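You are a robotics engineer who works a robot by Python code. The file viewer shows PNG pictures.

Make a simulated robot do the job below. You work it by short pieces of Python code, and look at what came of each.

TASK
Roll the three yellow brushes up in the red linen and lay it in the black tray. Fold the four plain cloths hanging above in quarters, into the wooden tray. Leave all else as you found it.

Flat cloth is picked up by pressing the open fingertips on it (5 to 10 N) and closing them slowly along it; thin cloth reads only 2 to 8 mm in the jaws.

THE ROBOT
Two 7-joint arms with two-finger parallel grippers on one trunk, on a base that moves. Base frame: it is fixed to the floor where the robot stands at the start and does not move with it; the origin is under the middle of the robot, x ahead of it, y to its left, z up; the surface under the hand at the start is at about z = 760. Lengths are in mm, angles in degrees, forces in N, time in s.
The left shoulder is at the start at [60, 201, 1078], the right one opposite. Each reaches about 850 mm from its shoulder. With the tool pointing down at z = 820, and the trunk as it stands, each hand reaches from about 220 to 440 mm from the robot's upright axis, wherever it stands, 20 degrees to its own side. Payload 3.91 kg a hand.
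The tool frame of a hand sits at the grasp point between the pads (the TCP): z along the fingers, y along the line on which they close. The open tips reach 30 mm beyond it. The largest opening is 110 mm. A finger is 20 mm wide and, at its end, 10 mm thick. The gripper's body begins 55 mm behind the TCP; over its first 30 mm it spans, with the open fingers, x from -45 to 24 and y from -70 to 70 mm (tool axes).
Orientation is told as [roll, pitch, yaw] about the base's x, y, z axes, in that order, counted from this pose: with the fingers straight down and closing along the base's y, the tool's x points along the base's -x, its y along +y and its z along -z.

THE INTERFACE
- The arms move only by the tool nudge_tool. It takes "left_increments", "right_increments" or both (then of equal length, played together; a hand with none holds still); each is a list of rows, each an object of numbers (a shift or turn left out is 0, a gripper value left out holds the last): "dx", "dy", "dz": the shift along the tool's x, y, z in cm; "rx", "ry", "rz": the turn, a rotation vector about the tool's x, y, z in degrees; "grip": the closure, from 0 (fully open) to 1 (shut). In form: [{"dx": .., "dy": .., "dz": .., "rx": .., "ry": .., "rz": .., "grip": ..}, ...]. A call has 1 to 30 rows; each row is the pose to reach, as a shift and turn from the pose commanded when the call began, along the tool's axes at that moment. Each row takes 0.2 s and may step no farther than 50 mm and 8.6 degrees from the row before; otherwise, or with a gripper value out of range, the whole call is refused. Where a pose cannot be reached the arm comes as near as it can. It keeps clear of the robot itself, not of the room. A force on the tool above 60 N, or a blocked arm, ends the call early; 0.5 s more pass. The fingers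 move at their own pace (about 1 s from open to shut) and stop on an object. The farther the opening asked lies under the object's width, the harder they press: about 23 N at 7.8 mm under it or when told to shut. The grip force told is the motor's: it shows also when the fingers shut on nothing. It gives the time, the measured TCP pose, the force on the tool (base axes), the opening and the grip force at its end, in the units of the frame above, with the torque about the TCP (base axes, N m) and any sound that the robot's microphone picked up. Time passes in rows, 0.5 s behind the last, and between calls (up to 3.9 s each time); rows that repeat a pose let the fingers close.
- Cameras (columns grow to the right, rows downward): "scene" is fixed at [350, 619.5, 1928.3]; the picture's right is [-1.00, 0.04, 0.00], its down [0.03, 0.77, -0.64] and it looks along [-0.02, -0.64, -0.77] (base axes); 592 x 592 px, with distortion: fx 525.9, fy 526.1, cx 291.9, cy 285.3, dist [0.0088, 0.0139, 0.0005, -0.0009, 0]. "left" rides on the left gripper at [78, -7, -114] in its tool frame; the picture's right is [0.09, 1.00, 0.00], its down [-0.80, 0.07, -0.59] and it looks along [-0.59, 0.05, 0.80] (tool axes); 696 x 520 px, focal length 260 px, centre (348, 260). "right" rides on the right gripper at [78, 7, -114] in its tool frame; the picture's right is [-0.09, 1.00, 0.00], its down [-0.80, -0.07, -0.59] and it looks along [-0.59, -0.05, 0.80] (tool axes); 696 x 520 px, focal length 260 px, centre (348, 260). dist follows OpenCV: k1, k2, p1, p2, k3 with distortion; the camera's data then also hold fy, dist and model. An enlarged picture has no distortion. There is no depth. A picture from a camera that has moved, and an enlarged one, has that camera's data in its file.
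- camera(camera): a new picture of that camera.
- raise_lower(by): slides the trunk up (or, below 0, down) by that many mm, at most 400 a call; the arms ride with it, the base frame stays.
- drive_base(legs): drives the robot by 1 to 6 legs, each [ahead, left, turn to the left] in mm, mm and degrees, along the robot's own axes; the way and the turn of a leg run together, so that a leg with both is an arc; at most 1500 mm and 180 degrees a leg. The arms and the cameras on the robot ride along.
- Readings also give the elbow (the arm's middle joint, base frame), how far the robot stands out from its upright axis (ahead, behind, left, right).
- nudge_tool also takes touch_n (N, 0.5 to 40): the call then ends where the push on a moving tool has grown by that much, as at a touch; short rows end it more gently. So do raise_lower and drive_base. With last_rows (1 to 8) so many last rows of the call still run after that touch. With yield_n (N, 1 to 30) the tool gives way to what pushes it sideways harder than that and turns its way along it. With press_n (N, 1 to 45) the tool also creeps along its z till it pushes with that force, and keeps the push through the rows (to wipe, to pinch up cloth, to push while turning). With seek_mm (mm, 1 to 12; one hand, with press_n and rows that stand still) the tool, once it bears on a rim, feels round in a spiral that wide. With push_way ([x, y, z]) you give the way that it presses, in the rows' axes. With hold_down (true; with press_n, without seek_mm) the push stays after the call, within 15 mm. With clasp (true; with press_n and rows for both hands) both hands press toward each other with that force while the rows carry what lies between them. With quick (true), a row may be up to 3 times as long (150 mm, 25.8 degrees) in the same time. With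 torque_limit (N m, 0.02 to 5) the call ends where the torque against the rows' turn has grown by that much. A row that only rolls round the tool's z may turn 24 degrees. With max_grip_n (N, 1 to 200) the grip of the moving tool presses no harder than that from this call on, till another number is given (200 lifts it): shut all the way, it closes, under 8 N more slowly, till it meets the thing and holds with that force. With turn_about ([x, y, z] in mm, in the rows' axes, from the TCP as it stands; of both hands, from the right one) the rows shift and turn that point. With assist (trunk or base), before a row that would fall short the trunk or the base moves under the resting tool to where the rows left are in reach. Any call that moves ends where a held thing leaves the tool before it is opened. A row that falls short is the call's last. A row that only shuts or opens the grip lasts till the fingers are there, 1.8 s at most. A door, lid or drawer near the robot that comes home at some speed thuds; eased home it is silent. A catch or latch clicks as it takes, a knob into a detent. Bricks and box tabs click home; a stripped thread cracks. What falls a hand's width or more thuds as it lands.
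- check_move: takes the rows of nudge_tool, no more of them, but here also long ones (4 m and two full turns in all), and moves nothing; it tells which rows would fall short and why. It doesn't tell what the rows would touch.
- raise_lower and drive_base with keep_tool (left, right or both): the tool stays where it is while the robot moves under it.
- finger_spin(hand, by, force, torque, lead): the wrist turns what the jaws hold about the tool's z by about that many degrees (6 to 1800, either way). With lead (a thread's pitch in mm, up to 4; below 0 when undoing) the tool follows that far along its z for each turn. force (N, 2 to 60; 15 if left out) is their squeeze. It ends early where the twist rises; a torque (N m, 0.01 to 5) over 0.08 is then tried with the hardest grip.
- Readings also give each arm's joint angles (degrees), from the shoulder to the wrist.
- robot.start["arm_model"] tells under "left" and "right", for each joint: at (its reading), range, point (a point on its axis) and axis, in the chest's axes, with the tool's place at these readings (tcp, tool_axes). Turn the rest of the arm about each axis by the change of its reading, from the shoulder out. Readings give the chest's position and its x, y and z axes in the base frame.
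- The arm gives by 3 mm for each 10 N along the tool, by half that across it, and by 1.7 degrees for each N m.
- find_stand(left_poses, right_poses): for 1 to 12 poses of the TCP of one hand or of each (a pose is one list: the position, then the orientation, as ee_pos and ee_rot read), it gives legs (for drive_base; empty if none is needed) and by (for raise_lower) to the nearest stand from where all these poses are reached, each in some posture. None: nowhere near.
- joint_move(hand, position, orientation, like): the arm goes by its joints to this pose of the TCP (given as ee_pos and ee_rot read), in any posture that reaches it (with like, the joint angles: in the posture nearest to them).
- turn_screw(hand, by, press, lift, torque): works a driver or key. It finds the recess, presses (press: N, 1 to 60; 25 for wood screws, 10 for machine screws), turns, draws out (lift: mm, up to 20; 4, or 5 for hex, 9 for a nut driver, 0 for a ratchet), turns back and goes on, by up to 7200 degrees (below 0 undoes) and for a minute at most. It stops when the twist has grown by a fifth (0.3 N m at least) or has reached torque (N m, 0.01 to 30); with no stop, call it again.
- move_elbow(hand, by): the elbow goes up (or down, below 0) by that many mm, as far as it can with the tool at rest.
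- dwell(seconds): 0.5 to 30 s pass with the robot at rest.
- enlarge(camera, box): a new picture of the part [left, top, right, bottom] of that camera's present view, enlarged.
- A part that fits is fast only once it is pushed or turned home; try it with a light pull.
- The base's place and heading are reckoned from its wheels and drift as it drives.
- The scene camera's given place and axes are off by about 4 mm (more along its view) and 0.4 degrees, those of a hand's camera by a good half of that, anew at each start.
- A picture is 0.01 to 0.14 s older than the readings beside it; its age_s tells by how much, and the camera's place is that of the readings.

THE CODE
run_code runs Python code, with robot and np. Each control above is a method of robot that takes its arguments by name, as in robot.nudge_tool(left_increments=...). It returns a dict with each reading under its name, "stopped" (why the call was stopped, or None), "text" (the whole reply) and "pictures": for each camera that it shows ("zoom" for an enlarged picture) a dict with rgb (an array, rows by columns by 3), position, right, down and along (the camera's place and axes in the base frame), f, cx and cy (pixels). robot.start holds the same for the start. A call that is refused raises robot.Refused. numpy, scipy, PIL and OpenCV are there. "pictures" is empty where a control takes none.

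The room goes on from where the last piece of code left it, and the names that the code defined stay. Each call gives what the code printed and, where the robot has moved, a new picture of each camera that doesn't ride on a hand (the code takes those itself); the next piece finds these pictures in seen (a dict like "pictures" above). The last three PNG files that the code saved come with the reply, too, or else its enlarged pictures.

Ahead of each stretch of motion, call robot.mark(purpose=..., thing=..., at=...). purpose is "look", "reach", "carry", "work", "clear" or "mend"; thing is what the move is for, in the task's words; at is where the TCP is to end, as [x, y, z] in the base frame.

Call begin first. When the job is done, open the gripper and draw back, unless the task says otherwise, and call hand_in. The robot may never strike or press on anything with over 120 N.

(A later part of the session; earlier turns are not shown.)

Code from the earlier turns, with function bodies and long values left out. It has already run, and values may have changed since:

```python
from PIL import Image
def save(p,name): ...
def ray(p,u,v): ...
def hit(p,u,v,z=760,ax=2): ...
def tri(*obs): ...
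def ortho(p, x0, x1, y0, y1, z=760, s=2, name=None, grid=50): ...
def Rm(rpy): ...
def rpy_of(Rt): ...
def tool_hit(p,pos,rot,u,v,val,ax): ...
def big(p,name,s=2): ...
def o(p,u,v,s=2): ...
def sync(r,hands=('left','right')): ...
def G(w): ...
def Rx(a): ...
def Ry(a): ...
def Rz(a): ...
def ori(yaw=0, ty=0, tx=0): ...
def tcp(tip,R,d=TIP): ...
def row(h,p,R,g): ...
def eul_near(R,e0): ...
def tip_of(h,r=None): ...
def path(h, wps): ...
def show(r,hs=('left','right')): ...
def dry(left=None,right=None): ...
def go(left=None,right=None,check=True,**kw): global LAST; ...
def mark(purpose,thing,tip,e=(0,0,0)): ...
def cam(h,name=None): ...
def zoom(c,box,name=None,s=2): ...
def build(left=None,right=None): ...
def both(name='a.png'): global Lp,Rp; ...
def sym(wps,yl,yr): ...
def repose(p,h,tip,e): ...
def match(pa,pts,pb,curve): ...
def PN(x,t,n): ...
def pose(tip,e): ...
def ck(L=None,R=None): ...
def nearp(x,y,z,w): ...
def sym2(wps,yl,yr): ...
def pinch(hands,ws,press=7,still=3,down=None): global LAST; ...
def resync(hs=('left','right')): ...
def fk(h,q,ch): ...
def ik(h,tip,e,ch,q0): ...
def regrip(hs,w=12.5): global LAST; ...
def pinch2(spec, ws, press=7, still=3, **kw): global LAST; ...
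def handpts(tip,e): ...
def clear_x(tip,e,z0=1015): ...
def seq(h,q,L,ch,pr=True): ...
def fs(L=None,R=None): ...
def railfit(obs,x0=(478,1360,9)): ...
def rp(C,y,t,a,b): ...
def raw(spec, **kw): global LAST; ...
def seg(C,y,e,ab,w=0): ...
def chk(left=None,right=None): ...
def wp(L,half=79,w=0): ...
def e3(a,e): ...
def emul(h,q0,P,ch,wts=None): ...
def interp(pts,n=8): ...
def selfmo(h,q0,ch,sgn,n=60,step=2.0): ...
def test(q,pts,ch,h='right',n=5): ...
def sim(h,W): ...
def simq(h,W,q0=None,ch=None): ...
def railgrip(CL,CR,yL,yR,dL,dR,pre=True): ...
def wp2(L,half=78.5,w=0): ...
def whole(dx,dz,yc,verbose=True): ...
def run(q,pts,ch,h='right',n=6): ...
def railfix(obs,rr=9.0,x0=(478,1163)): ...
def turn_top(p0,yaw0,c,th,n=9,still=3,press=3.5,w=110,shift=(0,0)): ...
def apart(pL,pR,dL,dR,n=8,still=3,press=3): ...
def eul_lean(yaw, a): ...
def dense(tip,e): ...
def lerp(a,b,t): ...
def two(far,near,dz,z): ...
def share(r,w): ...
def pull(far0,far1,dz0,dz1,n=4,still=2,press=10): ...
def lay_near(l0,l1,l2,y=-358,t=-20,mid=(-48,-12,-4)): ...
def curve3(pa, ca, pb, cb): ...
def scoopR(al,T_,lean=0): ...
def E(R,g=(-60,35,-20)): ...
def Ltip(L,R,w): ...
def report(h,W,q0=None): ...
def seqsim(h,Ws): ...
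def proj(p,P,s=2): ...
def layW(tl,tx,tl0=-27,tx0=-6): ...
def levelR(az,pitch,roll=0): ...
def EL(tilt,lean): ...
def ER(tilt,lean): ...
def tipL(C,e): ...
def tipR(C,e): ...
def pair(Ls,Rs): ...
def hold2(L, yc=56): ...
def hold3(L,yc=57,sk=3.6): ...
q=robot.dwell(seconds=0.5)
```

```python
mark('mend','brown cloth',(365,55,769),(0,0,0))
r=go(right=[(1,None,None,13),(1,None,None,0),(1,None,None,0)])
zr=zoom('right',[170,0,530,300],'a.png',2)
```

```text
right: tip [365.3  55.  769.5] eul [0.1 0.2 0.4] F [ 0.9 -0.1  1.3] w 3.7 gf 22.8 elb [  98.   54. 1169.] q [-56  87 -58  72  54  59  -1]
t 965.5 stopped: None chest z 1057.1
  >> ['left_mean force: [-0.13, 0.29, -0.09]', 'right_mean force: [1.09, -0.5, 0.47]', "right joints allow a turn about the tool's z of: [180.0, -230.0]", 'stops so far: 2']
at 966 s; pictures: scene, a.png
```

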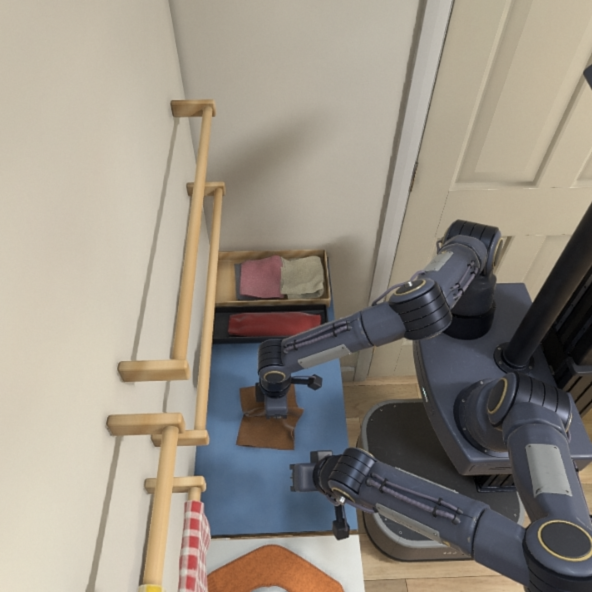

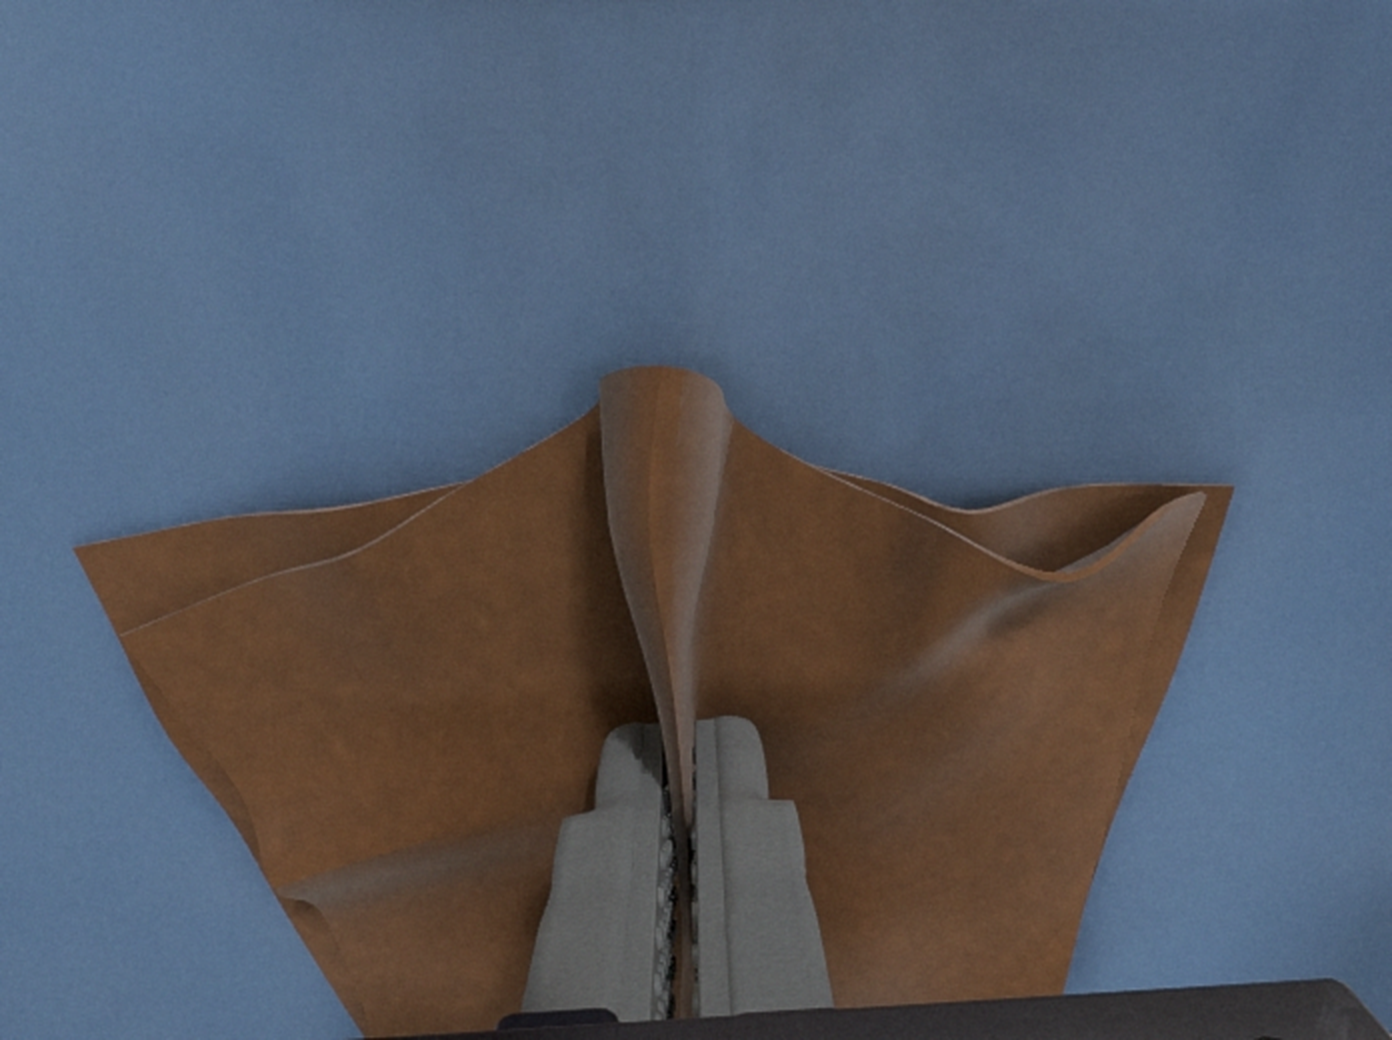

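```python
mark('carry','brown cloth',(365,50,880),(0,-4,0))
r=go(right=[(7,(365.5,55.6,812),(0,0,0),0)])
zr=zoom('right',[170,0,530,300],'a.png',2); z=zoom('scene',[235,360,320,475],'b.png',2); zl=zoom('left',[250,140,450,290],'c.png',2)
```

```text
right: tip [364.2  54.7 810.5] eul [0.2 0.1 0.4] F [ 1.2 -0.8  0.1] w 3.4 gf 22.8 elb [  86.   53. 1190.] q [-58  84 -61  74  53  63  -1]
t 967.2 stopped: None chest z 1057.8
  >> ["right joints allow a turn about the tool's z of: [180.0, -230.0]", 'stops so far: 2']
at 967 s; pictures: scene, a.png, b.png, c.png
```

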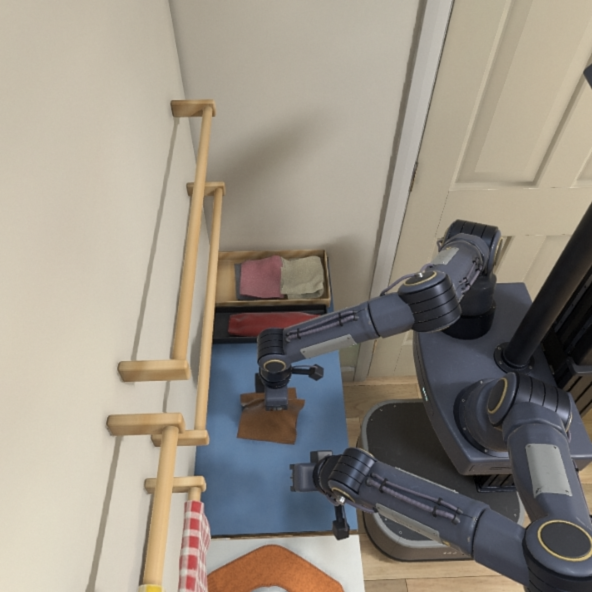

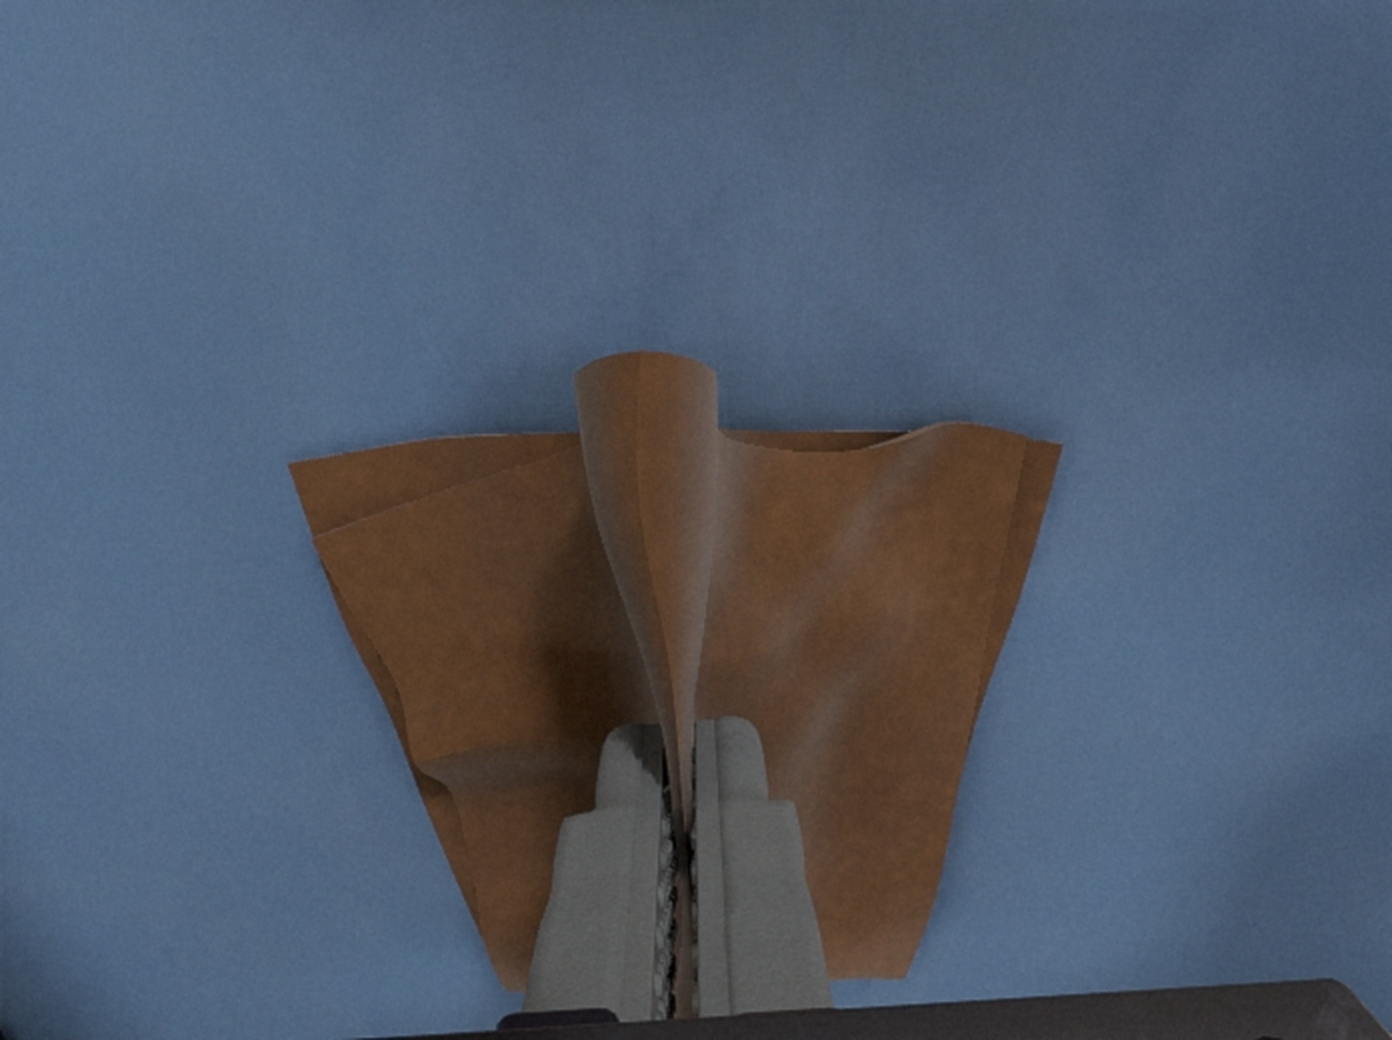

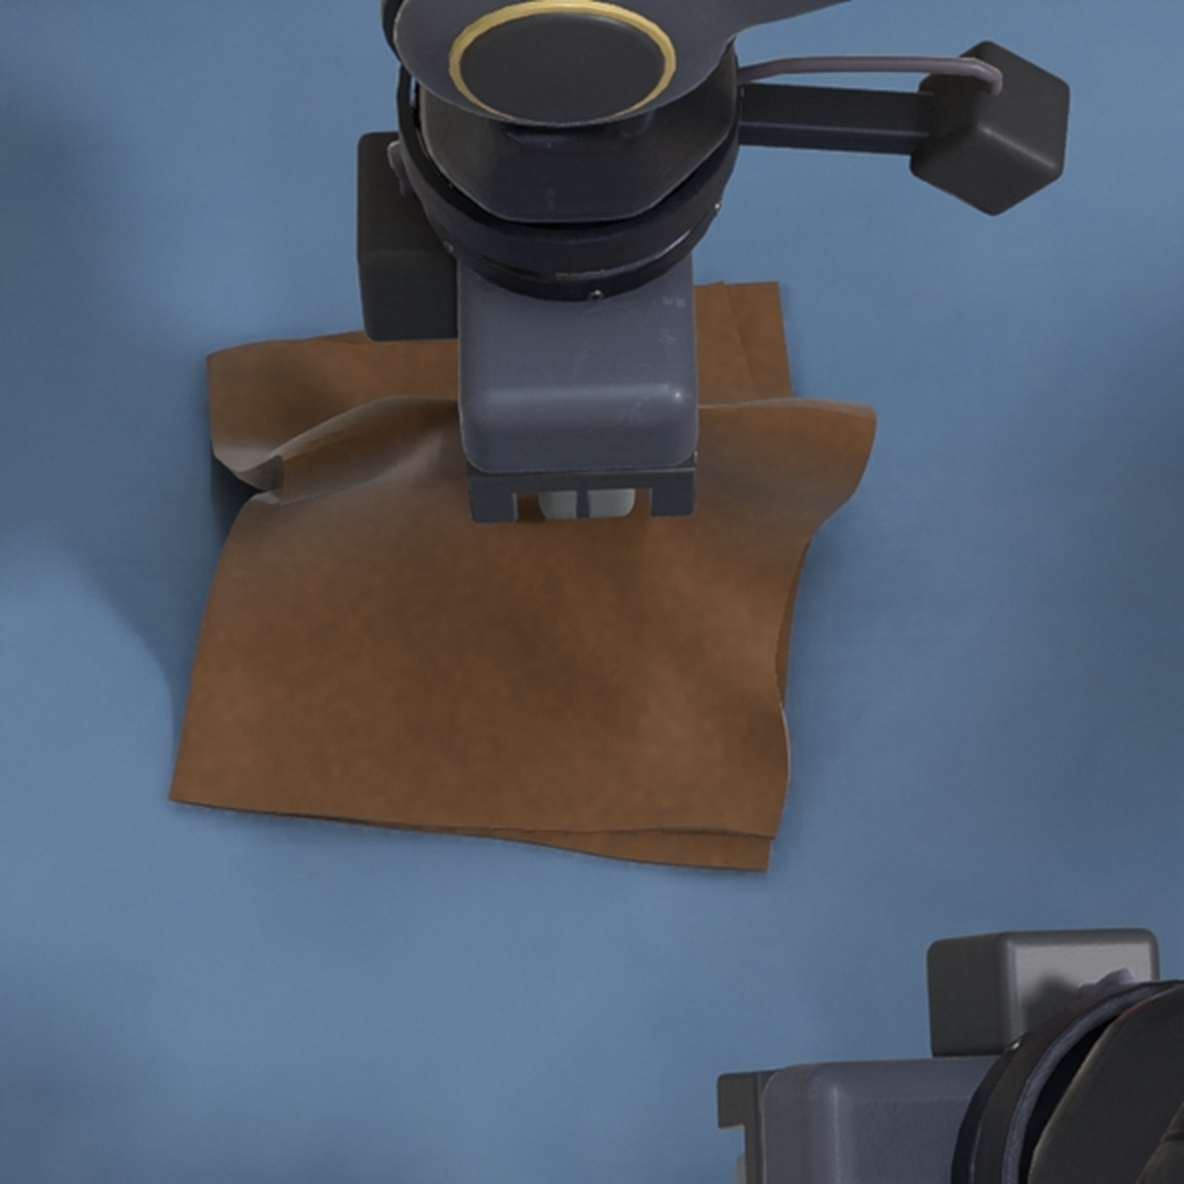

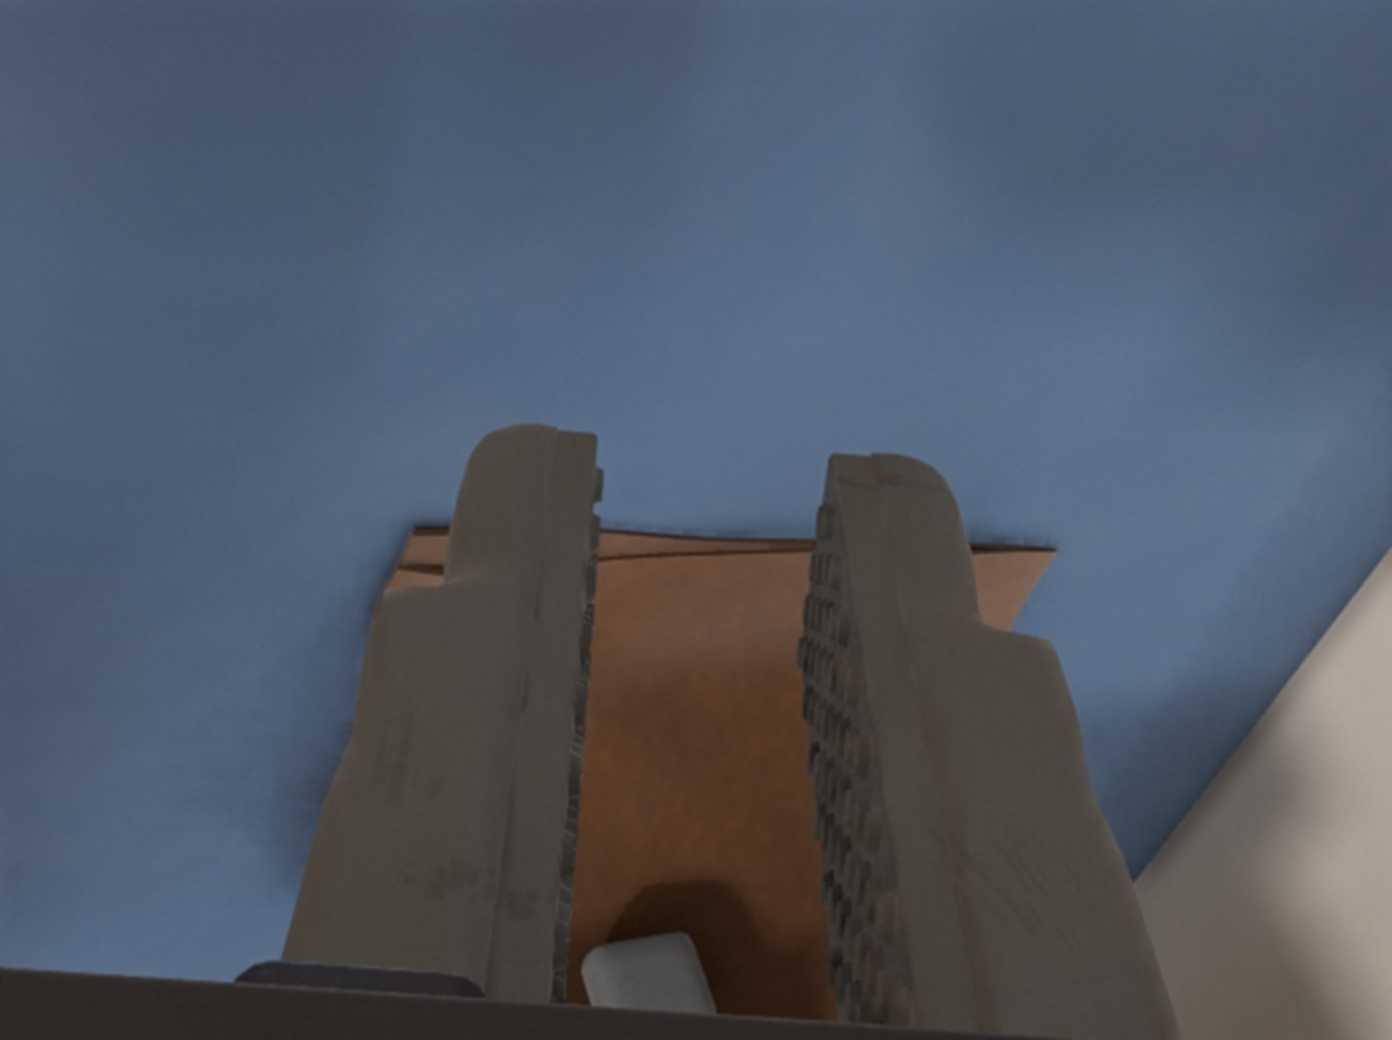

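```python
zt=zoom('scene',[210,225,335,335],'a.png',2)
Image.fromarray(ortho(zt,200,560,-470,-250,780,3,grid=20)).save('b.png')
```

```text
at 967 s; pictures: a.png, b.png
```

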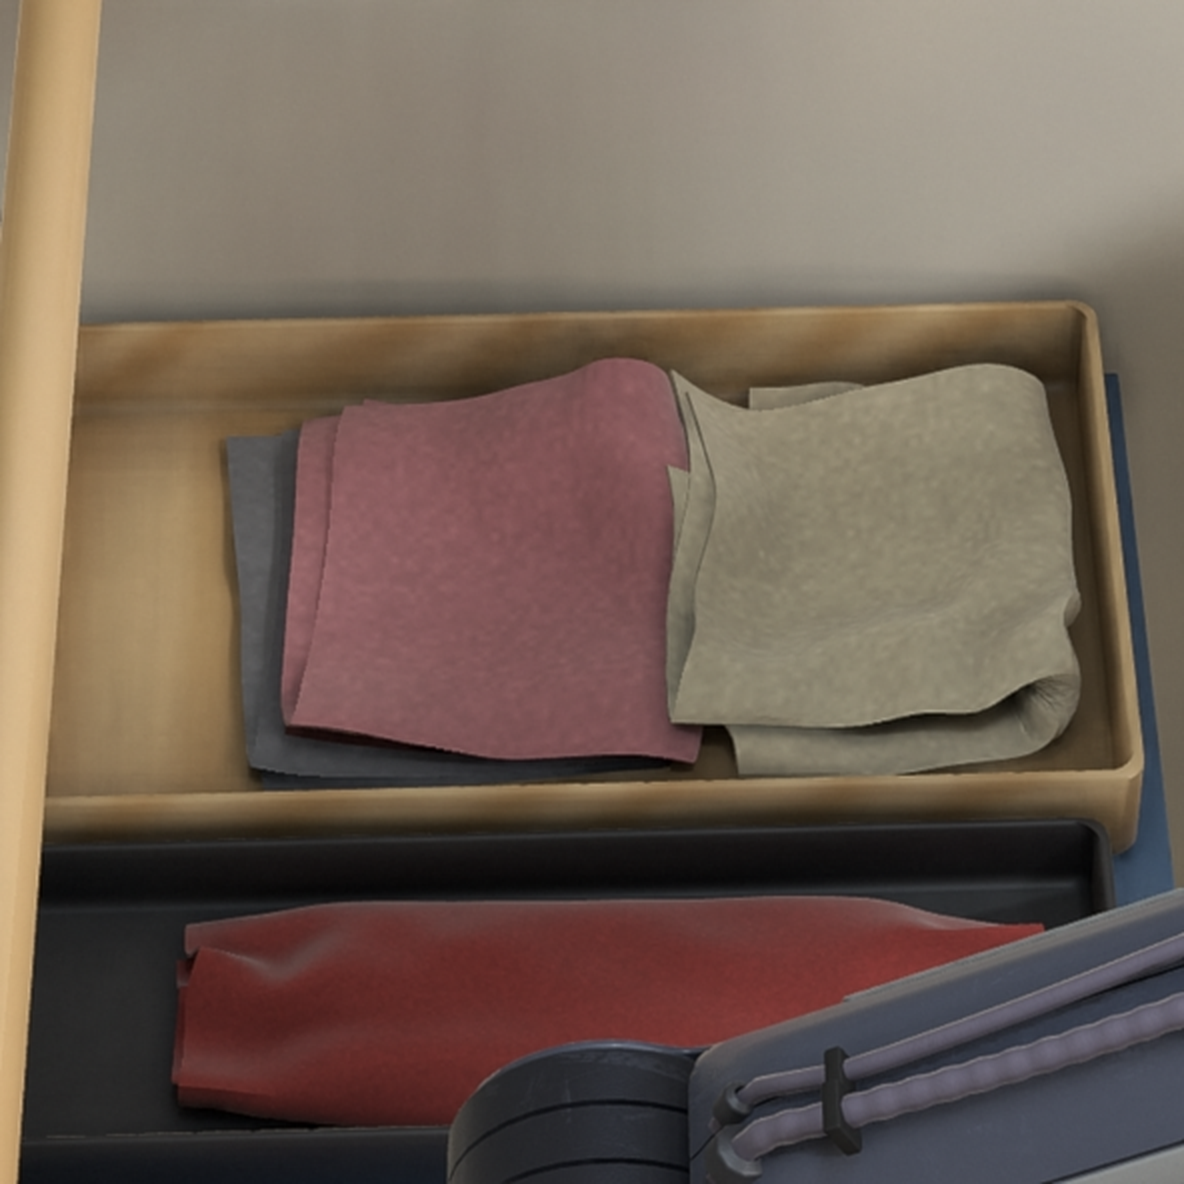

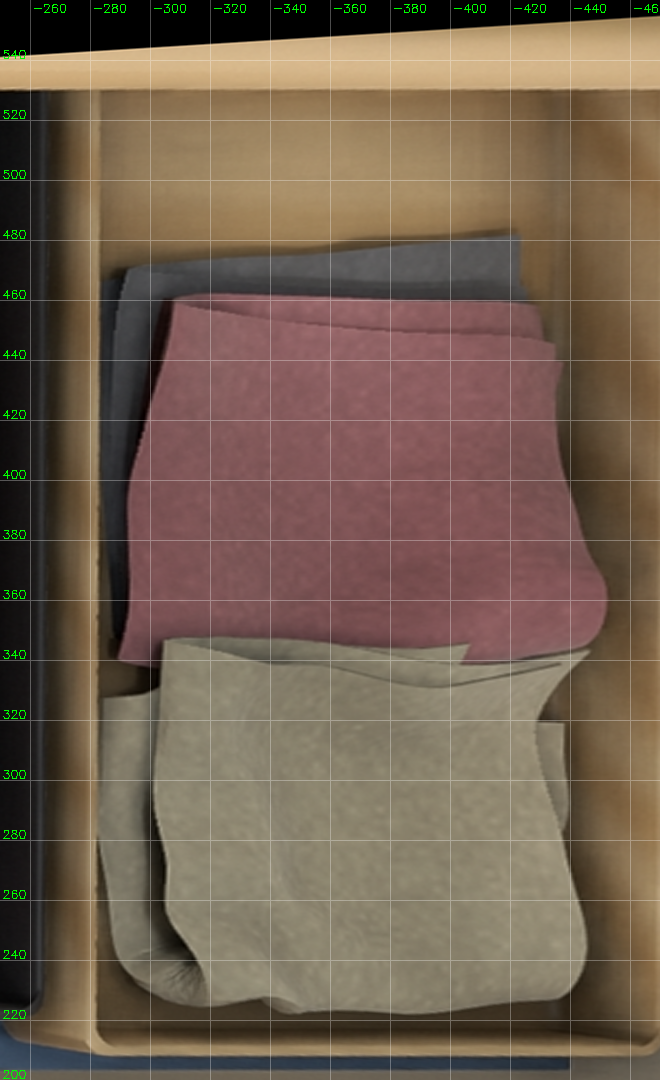

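```python
def EW(yaw,tilt,lean,g=(-90,-25,0)): return tuple(E(Rz(yaw)@Ry(-tilt)@Rx(lean)@ori(-90,0,0),g))
WC=[(8,(365,48,885),(-4,-4,0),0),(9,(405,-140,905),(-45,-16,0),0),(12,(490,-352,895),EW(6,28,0),0)]
WLay=[(4,(500,-352,868),EW(6,29,0),0),(4,(476,-352,852),EW(6,31,0),0),(4,(449,-352,832),EW(6,34,0),0),(4,(420,-352,812),EW(6,37,0),0),(4,(391,-352,798),EW(6,38,0),0)]
seqsim('right',[WC,WLay]); report('right',WC); dry(right=WC)
```

```text
right end [ 490 -352  895  -83  -28    3    0] elb [ 193 -151 1234] y -151..54 q [-21  64 -74  79  77  52  20] dqmax 4.0 clearx 508
right end [ 391 -352  798  -82  -38    5    0] elb [ 199 -182 1230] y -182..-152 q [-15  63 -62 108 119  47 -35] dqmax 4.0 clearx 506
[365  55 819   0   0   0   0] elb [  85   54 1192] wr [ 365   55 1054] q [-58  84 -62  73  52  64   0] hand ymin -14 xmax 432
[365  55 829   0   0   0   0] elb [  81   54 1197] wr [ 364   55 1064] q [-59  83 -62  73  52  64   1] hand ymin -15 xmax 431
[365  54 840  -1  -1   0   0] elb [  77   53 1203] wr [ 362   54 1075] q [-60  82 -63  74  51  65   1] hand ymin -16 xmax 431
[365  54 851  -1  -1   0   0] elb [  73   52 1209] wr [ 360   54 1086] q [-60  81 -64  74  51  65   1] hand ymin -17 xmax 430
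[365  52 862  -2  -2   0   0] elb [  69   52 1215] wr [ 357   53 1097] q [-61  80 -65  75  51  66   2] hand ymin -18 xmax 430
[365  51 872  -2  -3   0   0] elb [  64   51 1221] wr [ 354   51 1107] q [-62  79 -65  75  50  66   2] hand ymin -20 xmax 429
[365  50 880  -3  -3   0   0] elb [  60   51 1225] wr [ 352   50 1114] q [-63  78 -66  76  50  66   3] hand ymin -22 xmax 428
[365  48 885  -4  -4   0   0] elb [  56   51 1228] wr [ 349   48 1119] q [-63  77 -67  77  50  66   3] hand ymin -24 xmax 427
[366  42 889  -6  -5   0   0] elb [  54   50 1232] wr [ 346   42 1123] q [-64  77 -67  78  51  65   4] hand ymin -32 xmax 427
[368  29 892  -9  -6   0   0] elb [  52   48 1236] wr [ 344   29 1126] q [-64  76 -68  80  51  63   5] hand ymin -47 xmax 429
[372  10 895 -13  -7   0   0] elb [  53   44 1240] wr [ 342   10 1128] q [-64  75 -70  83  52  62   6] hand ymin -68 xmax 431
[376 -14 898 -18  -9   0   0] elb [  55   39 1245] wr [ 341  -14 1130] q [-63  74 -71  86  53  60   7] hand ymin -94 xmax 434
[382 -40 900 -24 -10   0   0] elb [  60   33 1249] wr [ 340  -40 1131] q [-62  73 -73  88  55  58   8] hand ymin -121 xmax 437
[387 -67 902 -30 -12   0   0] elb [  67   25 1253] wr [ 339  -67 1132] q [-61  72 -74  91  56  56   9] hand ymin -149 xmax 442
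[393 -94 904 -36 -13   0   0] elb [  75   16 1256] wr [ 339  -94 1132] q [-59  71 -75  93  58  54  10] hand ymin -176 xmax 449
[ 399 -119  905  -41  -15    0    0] elb [  84    7 1259] wr [ 340 -119 1132] q [-56  70 -76  94  60  53  10] hand ymin -200 xmax 454
[ 405 -140  905  -45  -16    0    0] elb [  92   -2 1261] wr [ 340 -140 1131] q [-54  69 -77  94  61  52  11] hand ymin -221 xmax 459
[ 411 -160  905  -49  -17    0    0] elb [ 101  -12 1262] wr [ 342 -160 1129] q [-52  68 -77  95  63  51  11] hand ymin -240 xmax 464
[ 418 -181  904  -53  -18    0    0] elb [ 111  -24 1262] wr [ 344 -182 1127] q [-49  67 -77  95  64  50  11] hand ymin -259 xmax 469
[ 426 -203  904  -57  -20    0    0] elb [ 122  -37 1262] wr [ 347 -205 1125] q [-46  66 -77  94  66  49  12] hand ymin -279 xmax 475
[ 434 -225  903  -61  -21    1    0] elb [ 133  -52 1261] wr [ 351 -228 1123] q [-43  66 -77  93  68  49  12] hand ymin -299 xmax 481
[ 443 -247  902  -65  -22    1    0] elb [ 145  -67 1260] wr [ 355 -251 1120] q [-40  65 -77  92  70  49  13] hand ymin -320 xmax 487
[ 452 -268  901  -69  -23    1    0] elb [ 155  -83 1257] wr [ 359 -273 1117] q [-36  64 -76  90  71  49  13] hand ymin -342 xmax 493
[ 460 -288  900  -72  -24    2    0] elb [ 165  -98 1253] wr [ 363 -294 1114] q [-33  64 -76  88  73  49  14] hand ymin -362 xmax 498
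[ 468 -306  899  -75  -25    2    0] elb [ 173 -112 1249] wr [ 368 -314 1111] q [-29  64 -75  86  74  50  16] hand ymin -381 xmax 503
[ 475 -322  898  -78  -26    2    0] elb [ 180 -126 1245] wr [ 372 -331 1108] q [-26  64 -75  84  75  50  17] hand ymin -397 xmax 507
[ 482 -335  897  -80  -27    3    0] elb [ 186 -137 1241] wr [ 375 -345 1106] q [-24  64 -75  82  76  51  18] hand ymin -410 xmax 511
[ 487 -345  896  -82  -27    3    0] elb [ 190 -146 1237] wr [ 378 -356 1104] q [-22  64 -74  81  77  51  19] hand ymin -421 xmax 514
[ 490 -352  895  -83  -28    3    0] elb [ 193 -151 1234] wr [ 380 -364 1103] q [-21  64 -74  79  77  52  20] hand ymin -427 xmax 516
check: every row is in reach
at 967 s; pictures: scene
```

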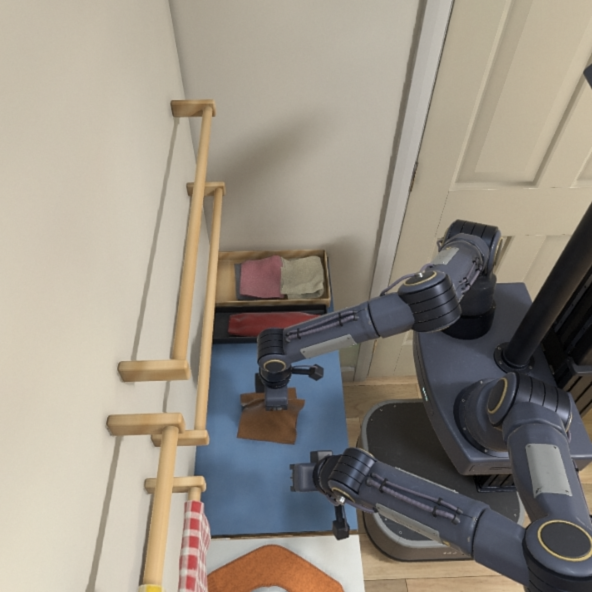

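```python
WC=[(9,(365,48,900),(-4,-4,0),0),(9,(405,-140,928),(-45,-16,0),0),(12,(485,-350,912),EW(6,28,0),0)]
mark('carry','brown cloth',(485,-350,912),EW(6,28,0))
r=go(right=WC)
zt=zoom('scene',[200,205,335,335],'b.png',2); zr=zoom('right',[150,40,550,330],'a.png',2)
```

```text
right: tip [ 485.8 -351.7  908.6] eul [-83.1 -28.    3.4] F [ 1.3 -0.2  0.2] w 3.4 gf 22.7 elb [ 184. -152. 1245.] q [-22  62 -75  81  76  52  20]
t 973.7 stopped: None chest z 1056.7
  >> ["right joints allow a turn about the tool's z of: [150.0, -270.0]", 'stops so far: 2']
at 975 s; pictures: scene, b.png, a.png
```

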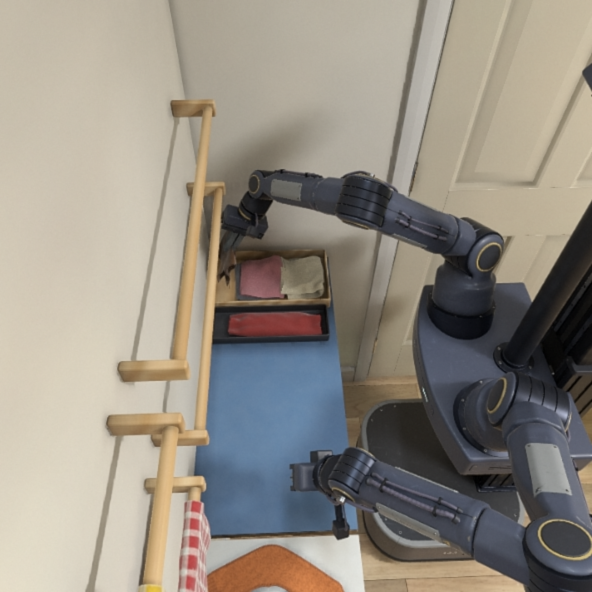

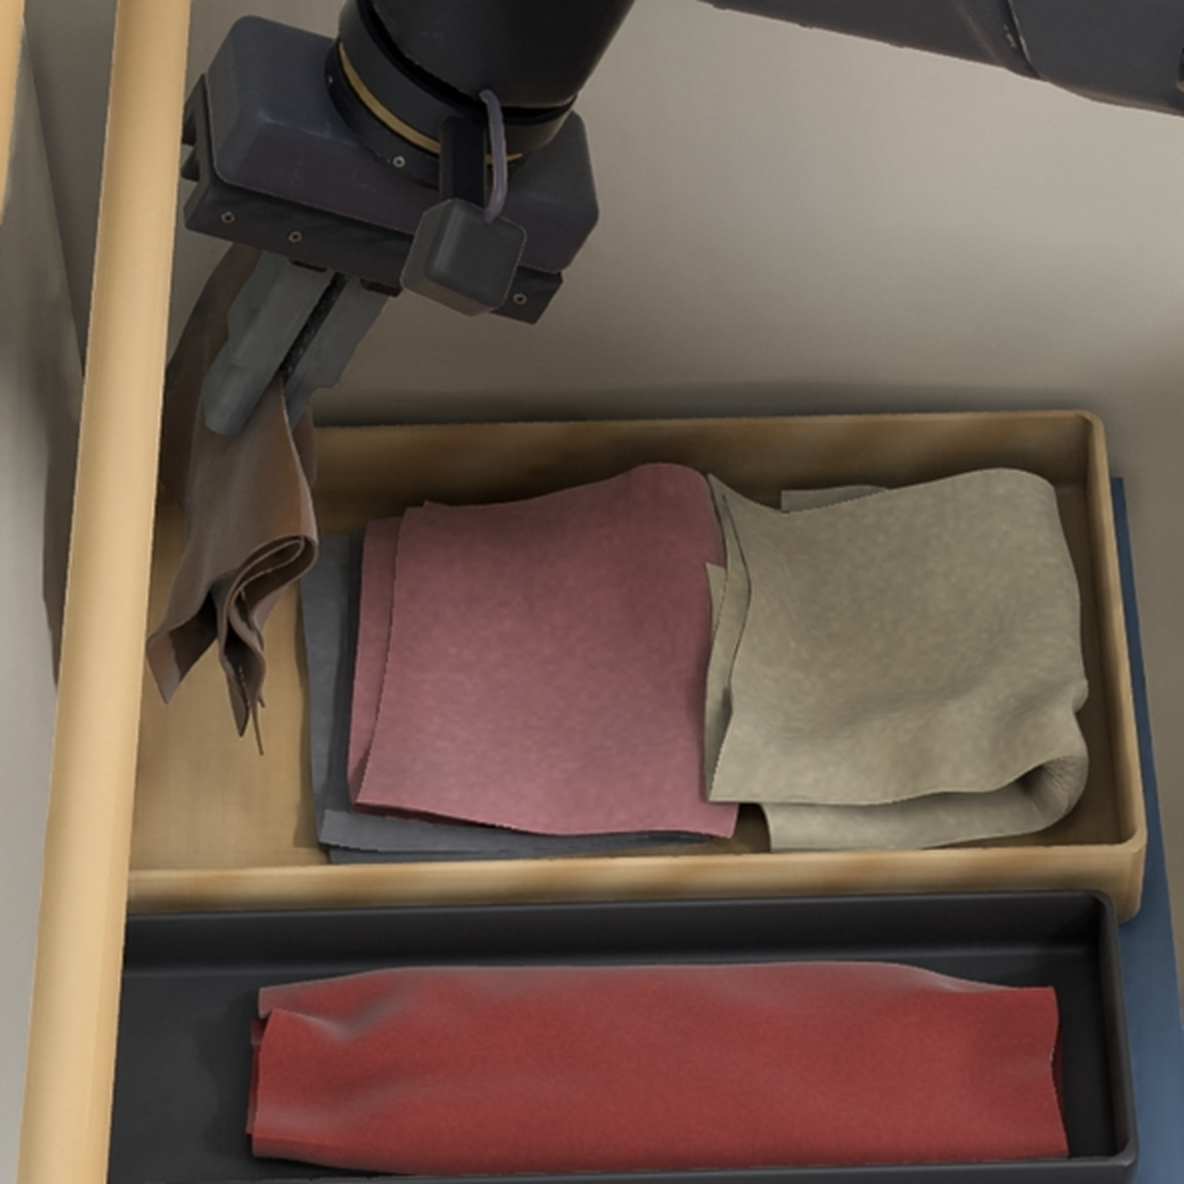

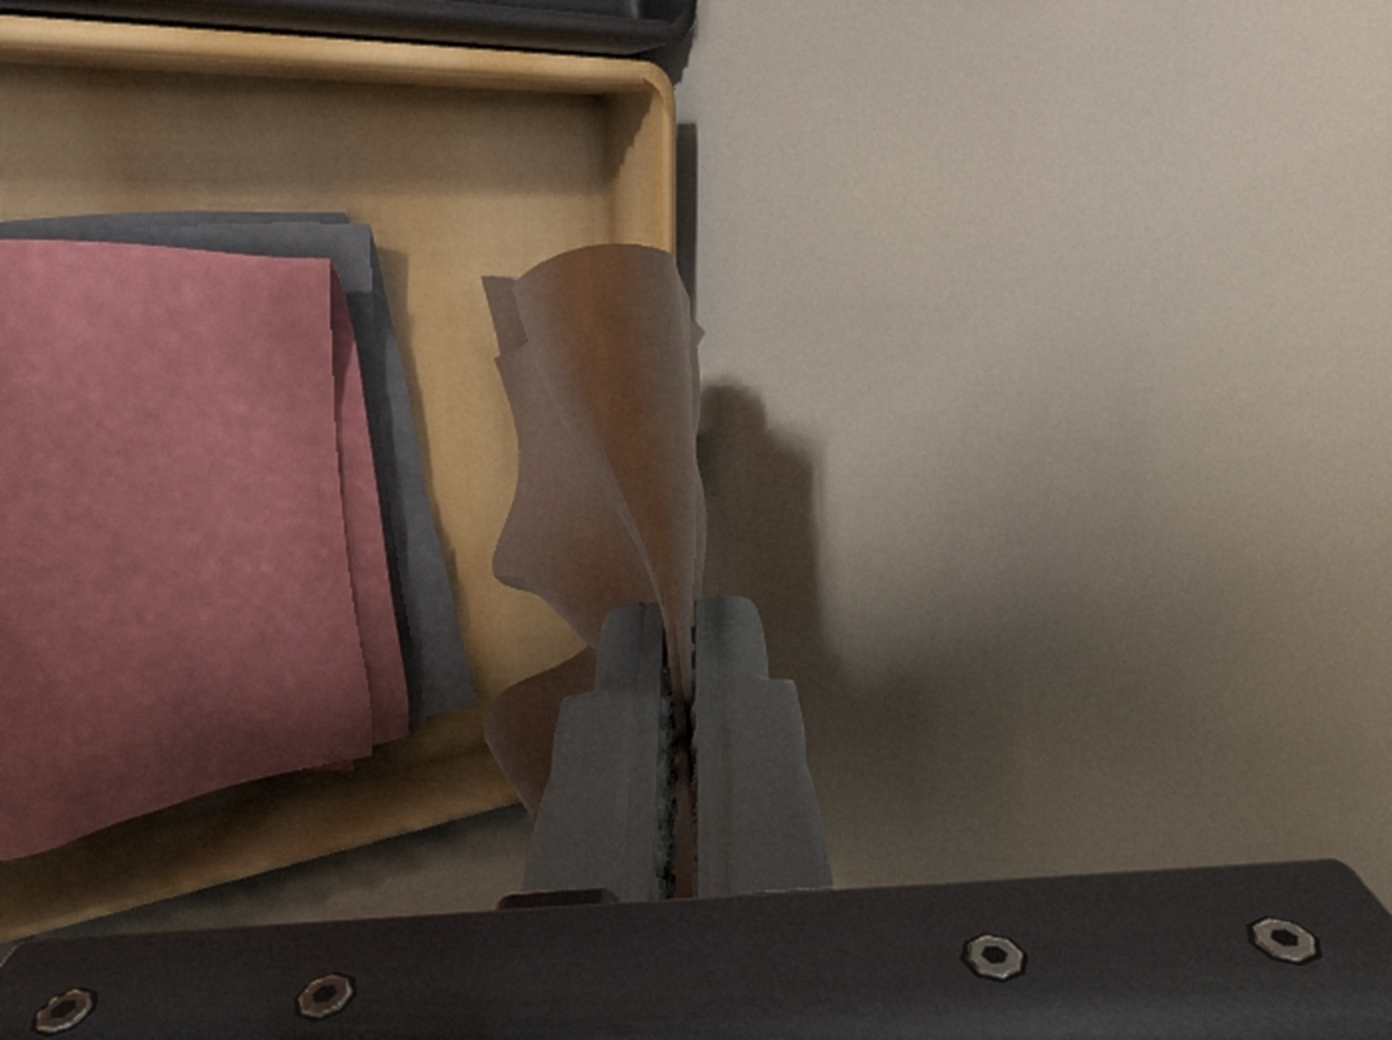

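```python
zt2=zoom('scene',[212,245,252,295],'a.png',2)
print('inner corner',tri(o(zt,261,753),o(zr,483,276)),tri(o(zt,240,735),o(zr,483,276)))
print('outer corner',tri(o(zt,257,720),o(zr,496,358)),tri(o(zt,261,753),o(zr,496,358)))
print('far corner',tri(o(zt,167,700),o(zr,705,333)))
print('ridge end',tri(o(zt,312,540),o(zr,605,245)))
print('pink corner',tri(o(zt,356,802),o(zr,331,260)),'pink far',tri(o(zt,405,508),o(zr,372,755)),'grey',tri(o(zt,322,845),o(zr,372,226)))
for uv,zz in (((100,25),797),((600,70),797),((100,915),797),((500,800),797)): print(hit(*o(zr,*uv),zz))
zr2=zoom('right',[100,120,420,360],'b.png',2)
```

```text
inner corner (array([ 484.6, -298.9,  816. ]), [1.1, 1.1]) (array([ 486.8, -299.3,  822.3]), [5.1, 5.1])
outer corner (array([ 487. , -316.2,  811.4]), [1.0, 1.0]) (array([ 489.7, -318.1,  794.4]), [1.5, 1.5])
far corner (array([ 517.8, -305.7,  842.3]), [6.9, 6.9])
ridge end (array([ 461.6, -286.4,  929.7]), [1.8, 1.8])
pink corner (array([ 456.7, -296.2,  794.1]), [1.0, 1.0]) pink far (array([ 443.3, -425.4,  789.4]), [1.5, 1.5]) grey (array([ 469. , -290.2,  780.4]), [0.3, 0.3])
[ 422.2 -257.6  797. ]
[ 521.8 -259.9  797. ]
[ 362.5 -449.7  797. ]
[ 476.5 -448.1  797. ]
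at 975 s; pictures: a.png, b.png
```

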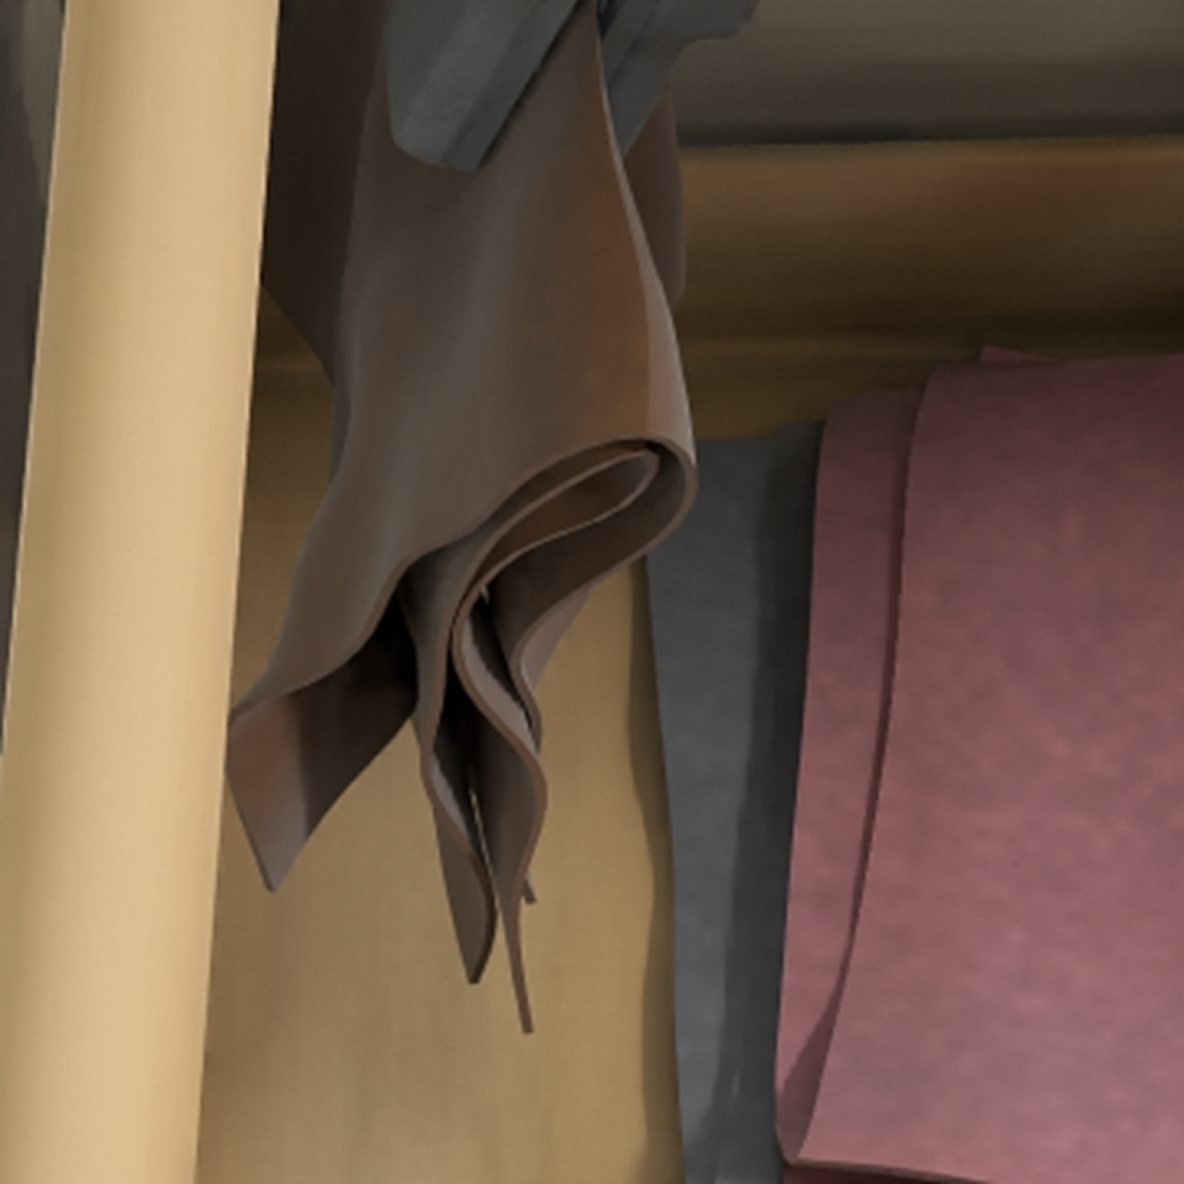

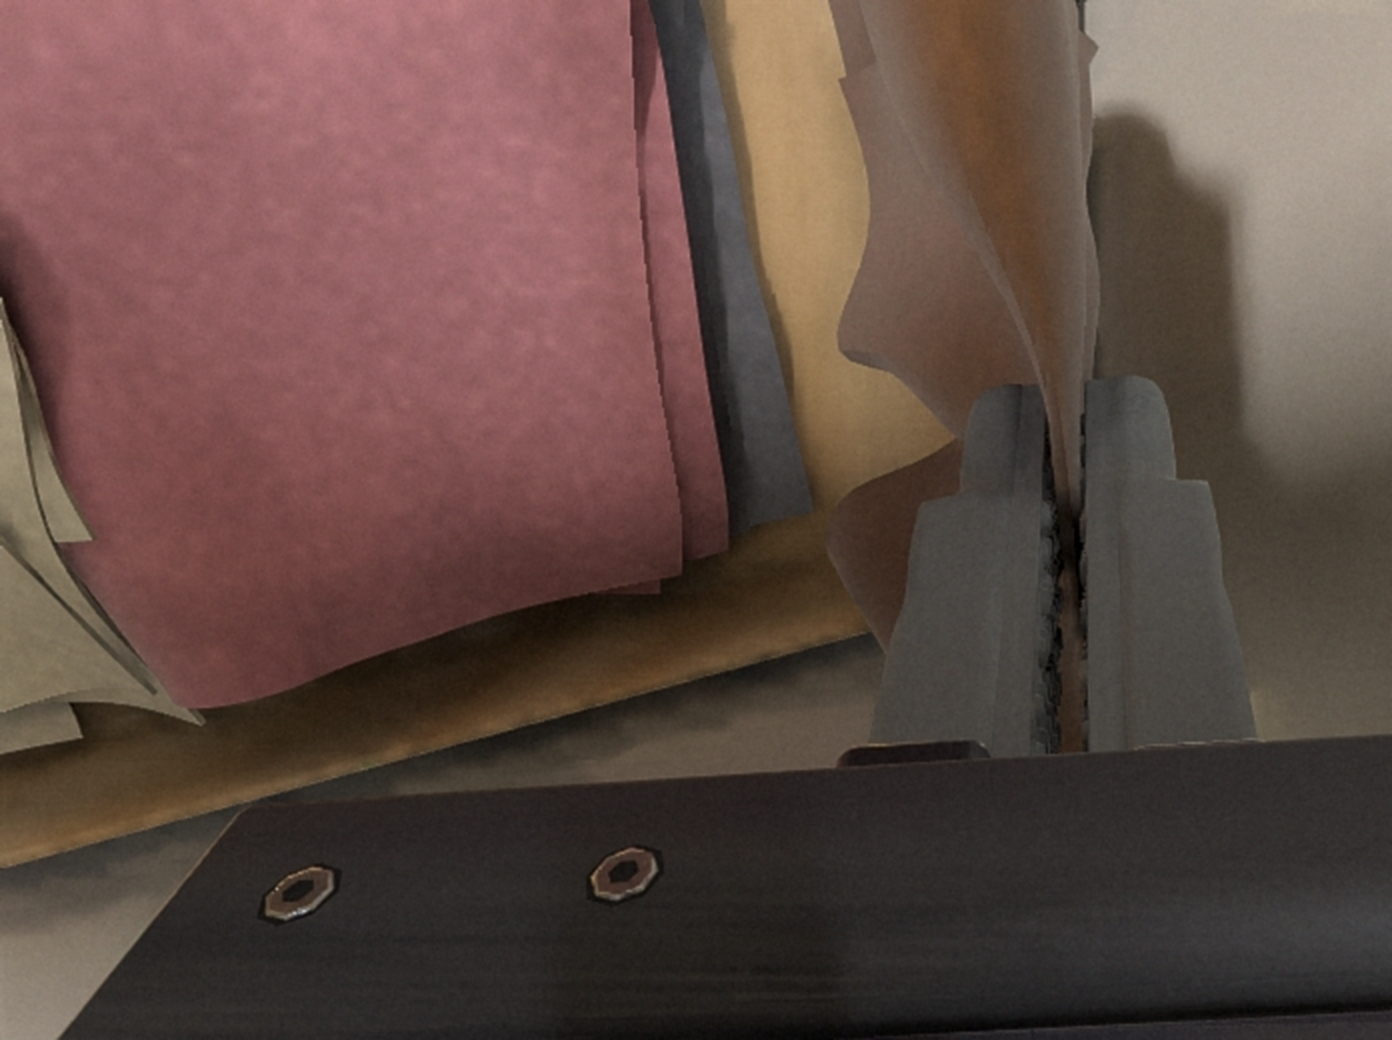

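```python
WLay=[(4,(484,-337,886),EW(8,28,0),0),(3,(475,-338,866),EW(9,29,0),0),(4,(451,-342,852),EW(9,31,0),0),(4,(427,-346,834),EW(9,34,0),0),(4,(405,-350,818),EW(9,37,0),0),(4,(388,-353,808),EW(9,38,0),0)]
sim('right',WLay); P=handpts(WLay[-1][1],WLay[-1][2]); print(P.reshape(-1,8,3)[:,:,2].min(1),P[:,1].min())
mark('carry','brown cloth',WLay[-1][1],WLay[-1][2])
r=go(right=WLay)
zt=zoom('scene',[210,215,335,335],'b.png',2); zr=zoom('right',[100,0,600,340],'a.png',2)
```

```text
right elb y -193..-145 x<=192 z>=1235 end [ 192. -194. 1241.] qend [-14  60 -61 108 114  48 -36] qmin [-23  59 -75  81  75  43 -36] qmax [-14  64 -61 108 114  52  20]
[855.6 831.9 885.3 928.8] -435.7403730273428
right: tip [ 388.8 -354.6  805.5] eul [-78.5 -37.2   7.1] F [1.7 0.1 0.4] w 3.4 gf 23.2 elb [ 193. -196. 1240.] q [-14  60 -61 107 114  48 -36]
t 980.2 stopped: None chest z 1058.0
  >> ["right joints allow a turn about the tool's z of: [290.0, -170.0]", 'stops so far: 2']
at 980 s; pictures: scene, b.png, a.png
```

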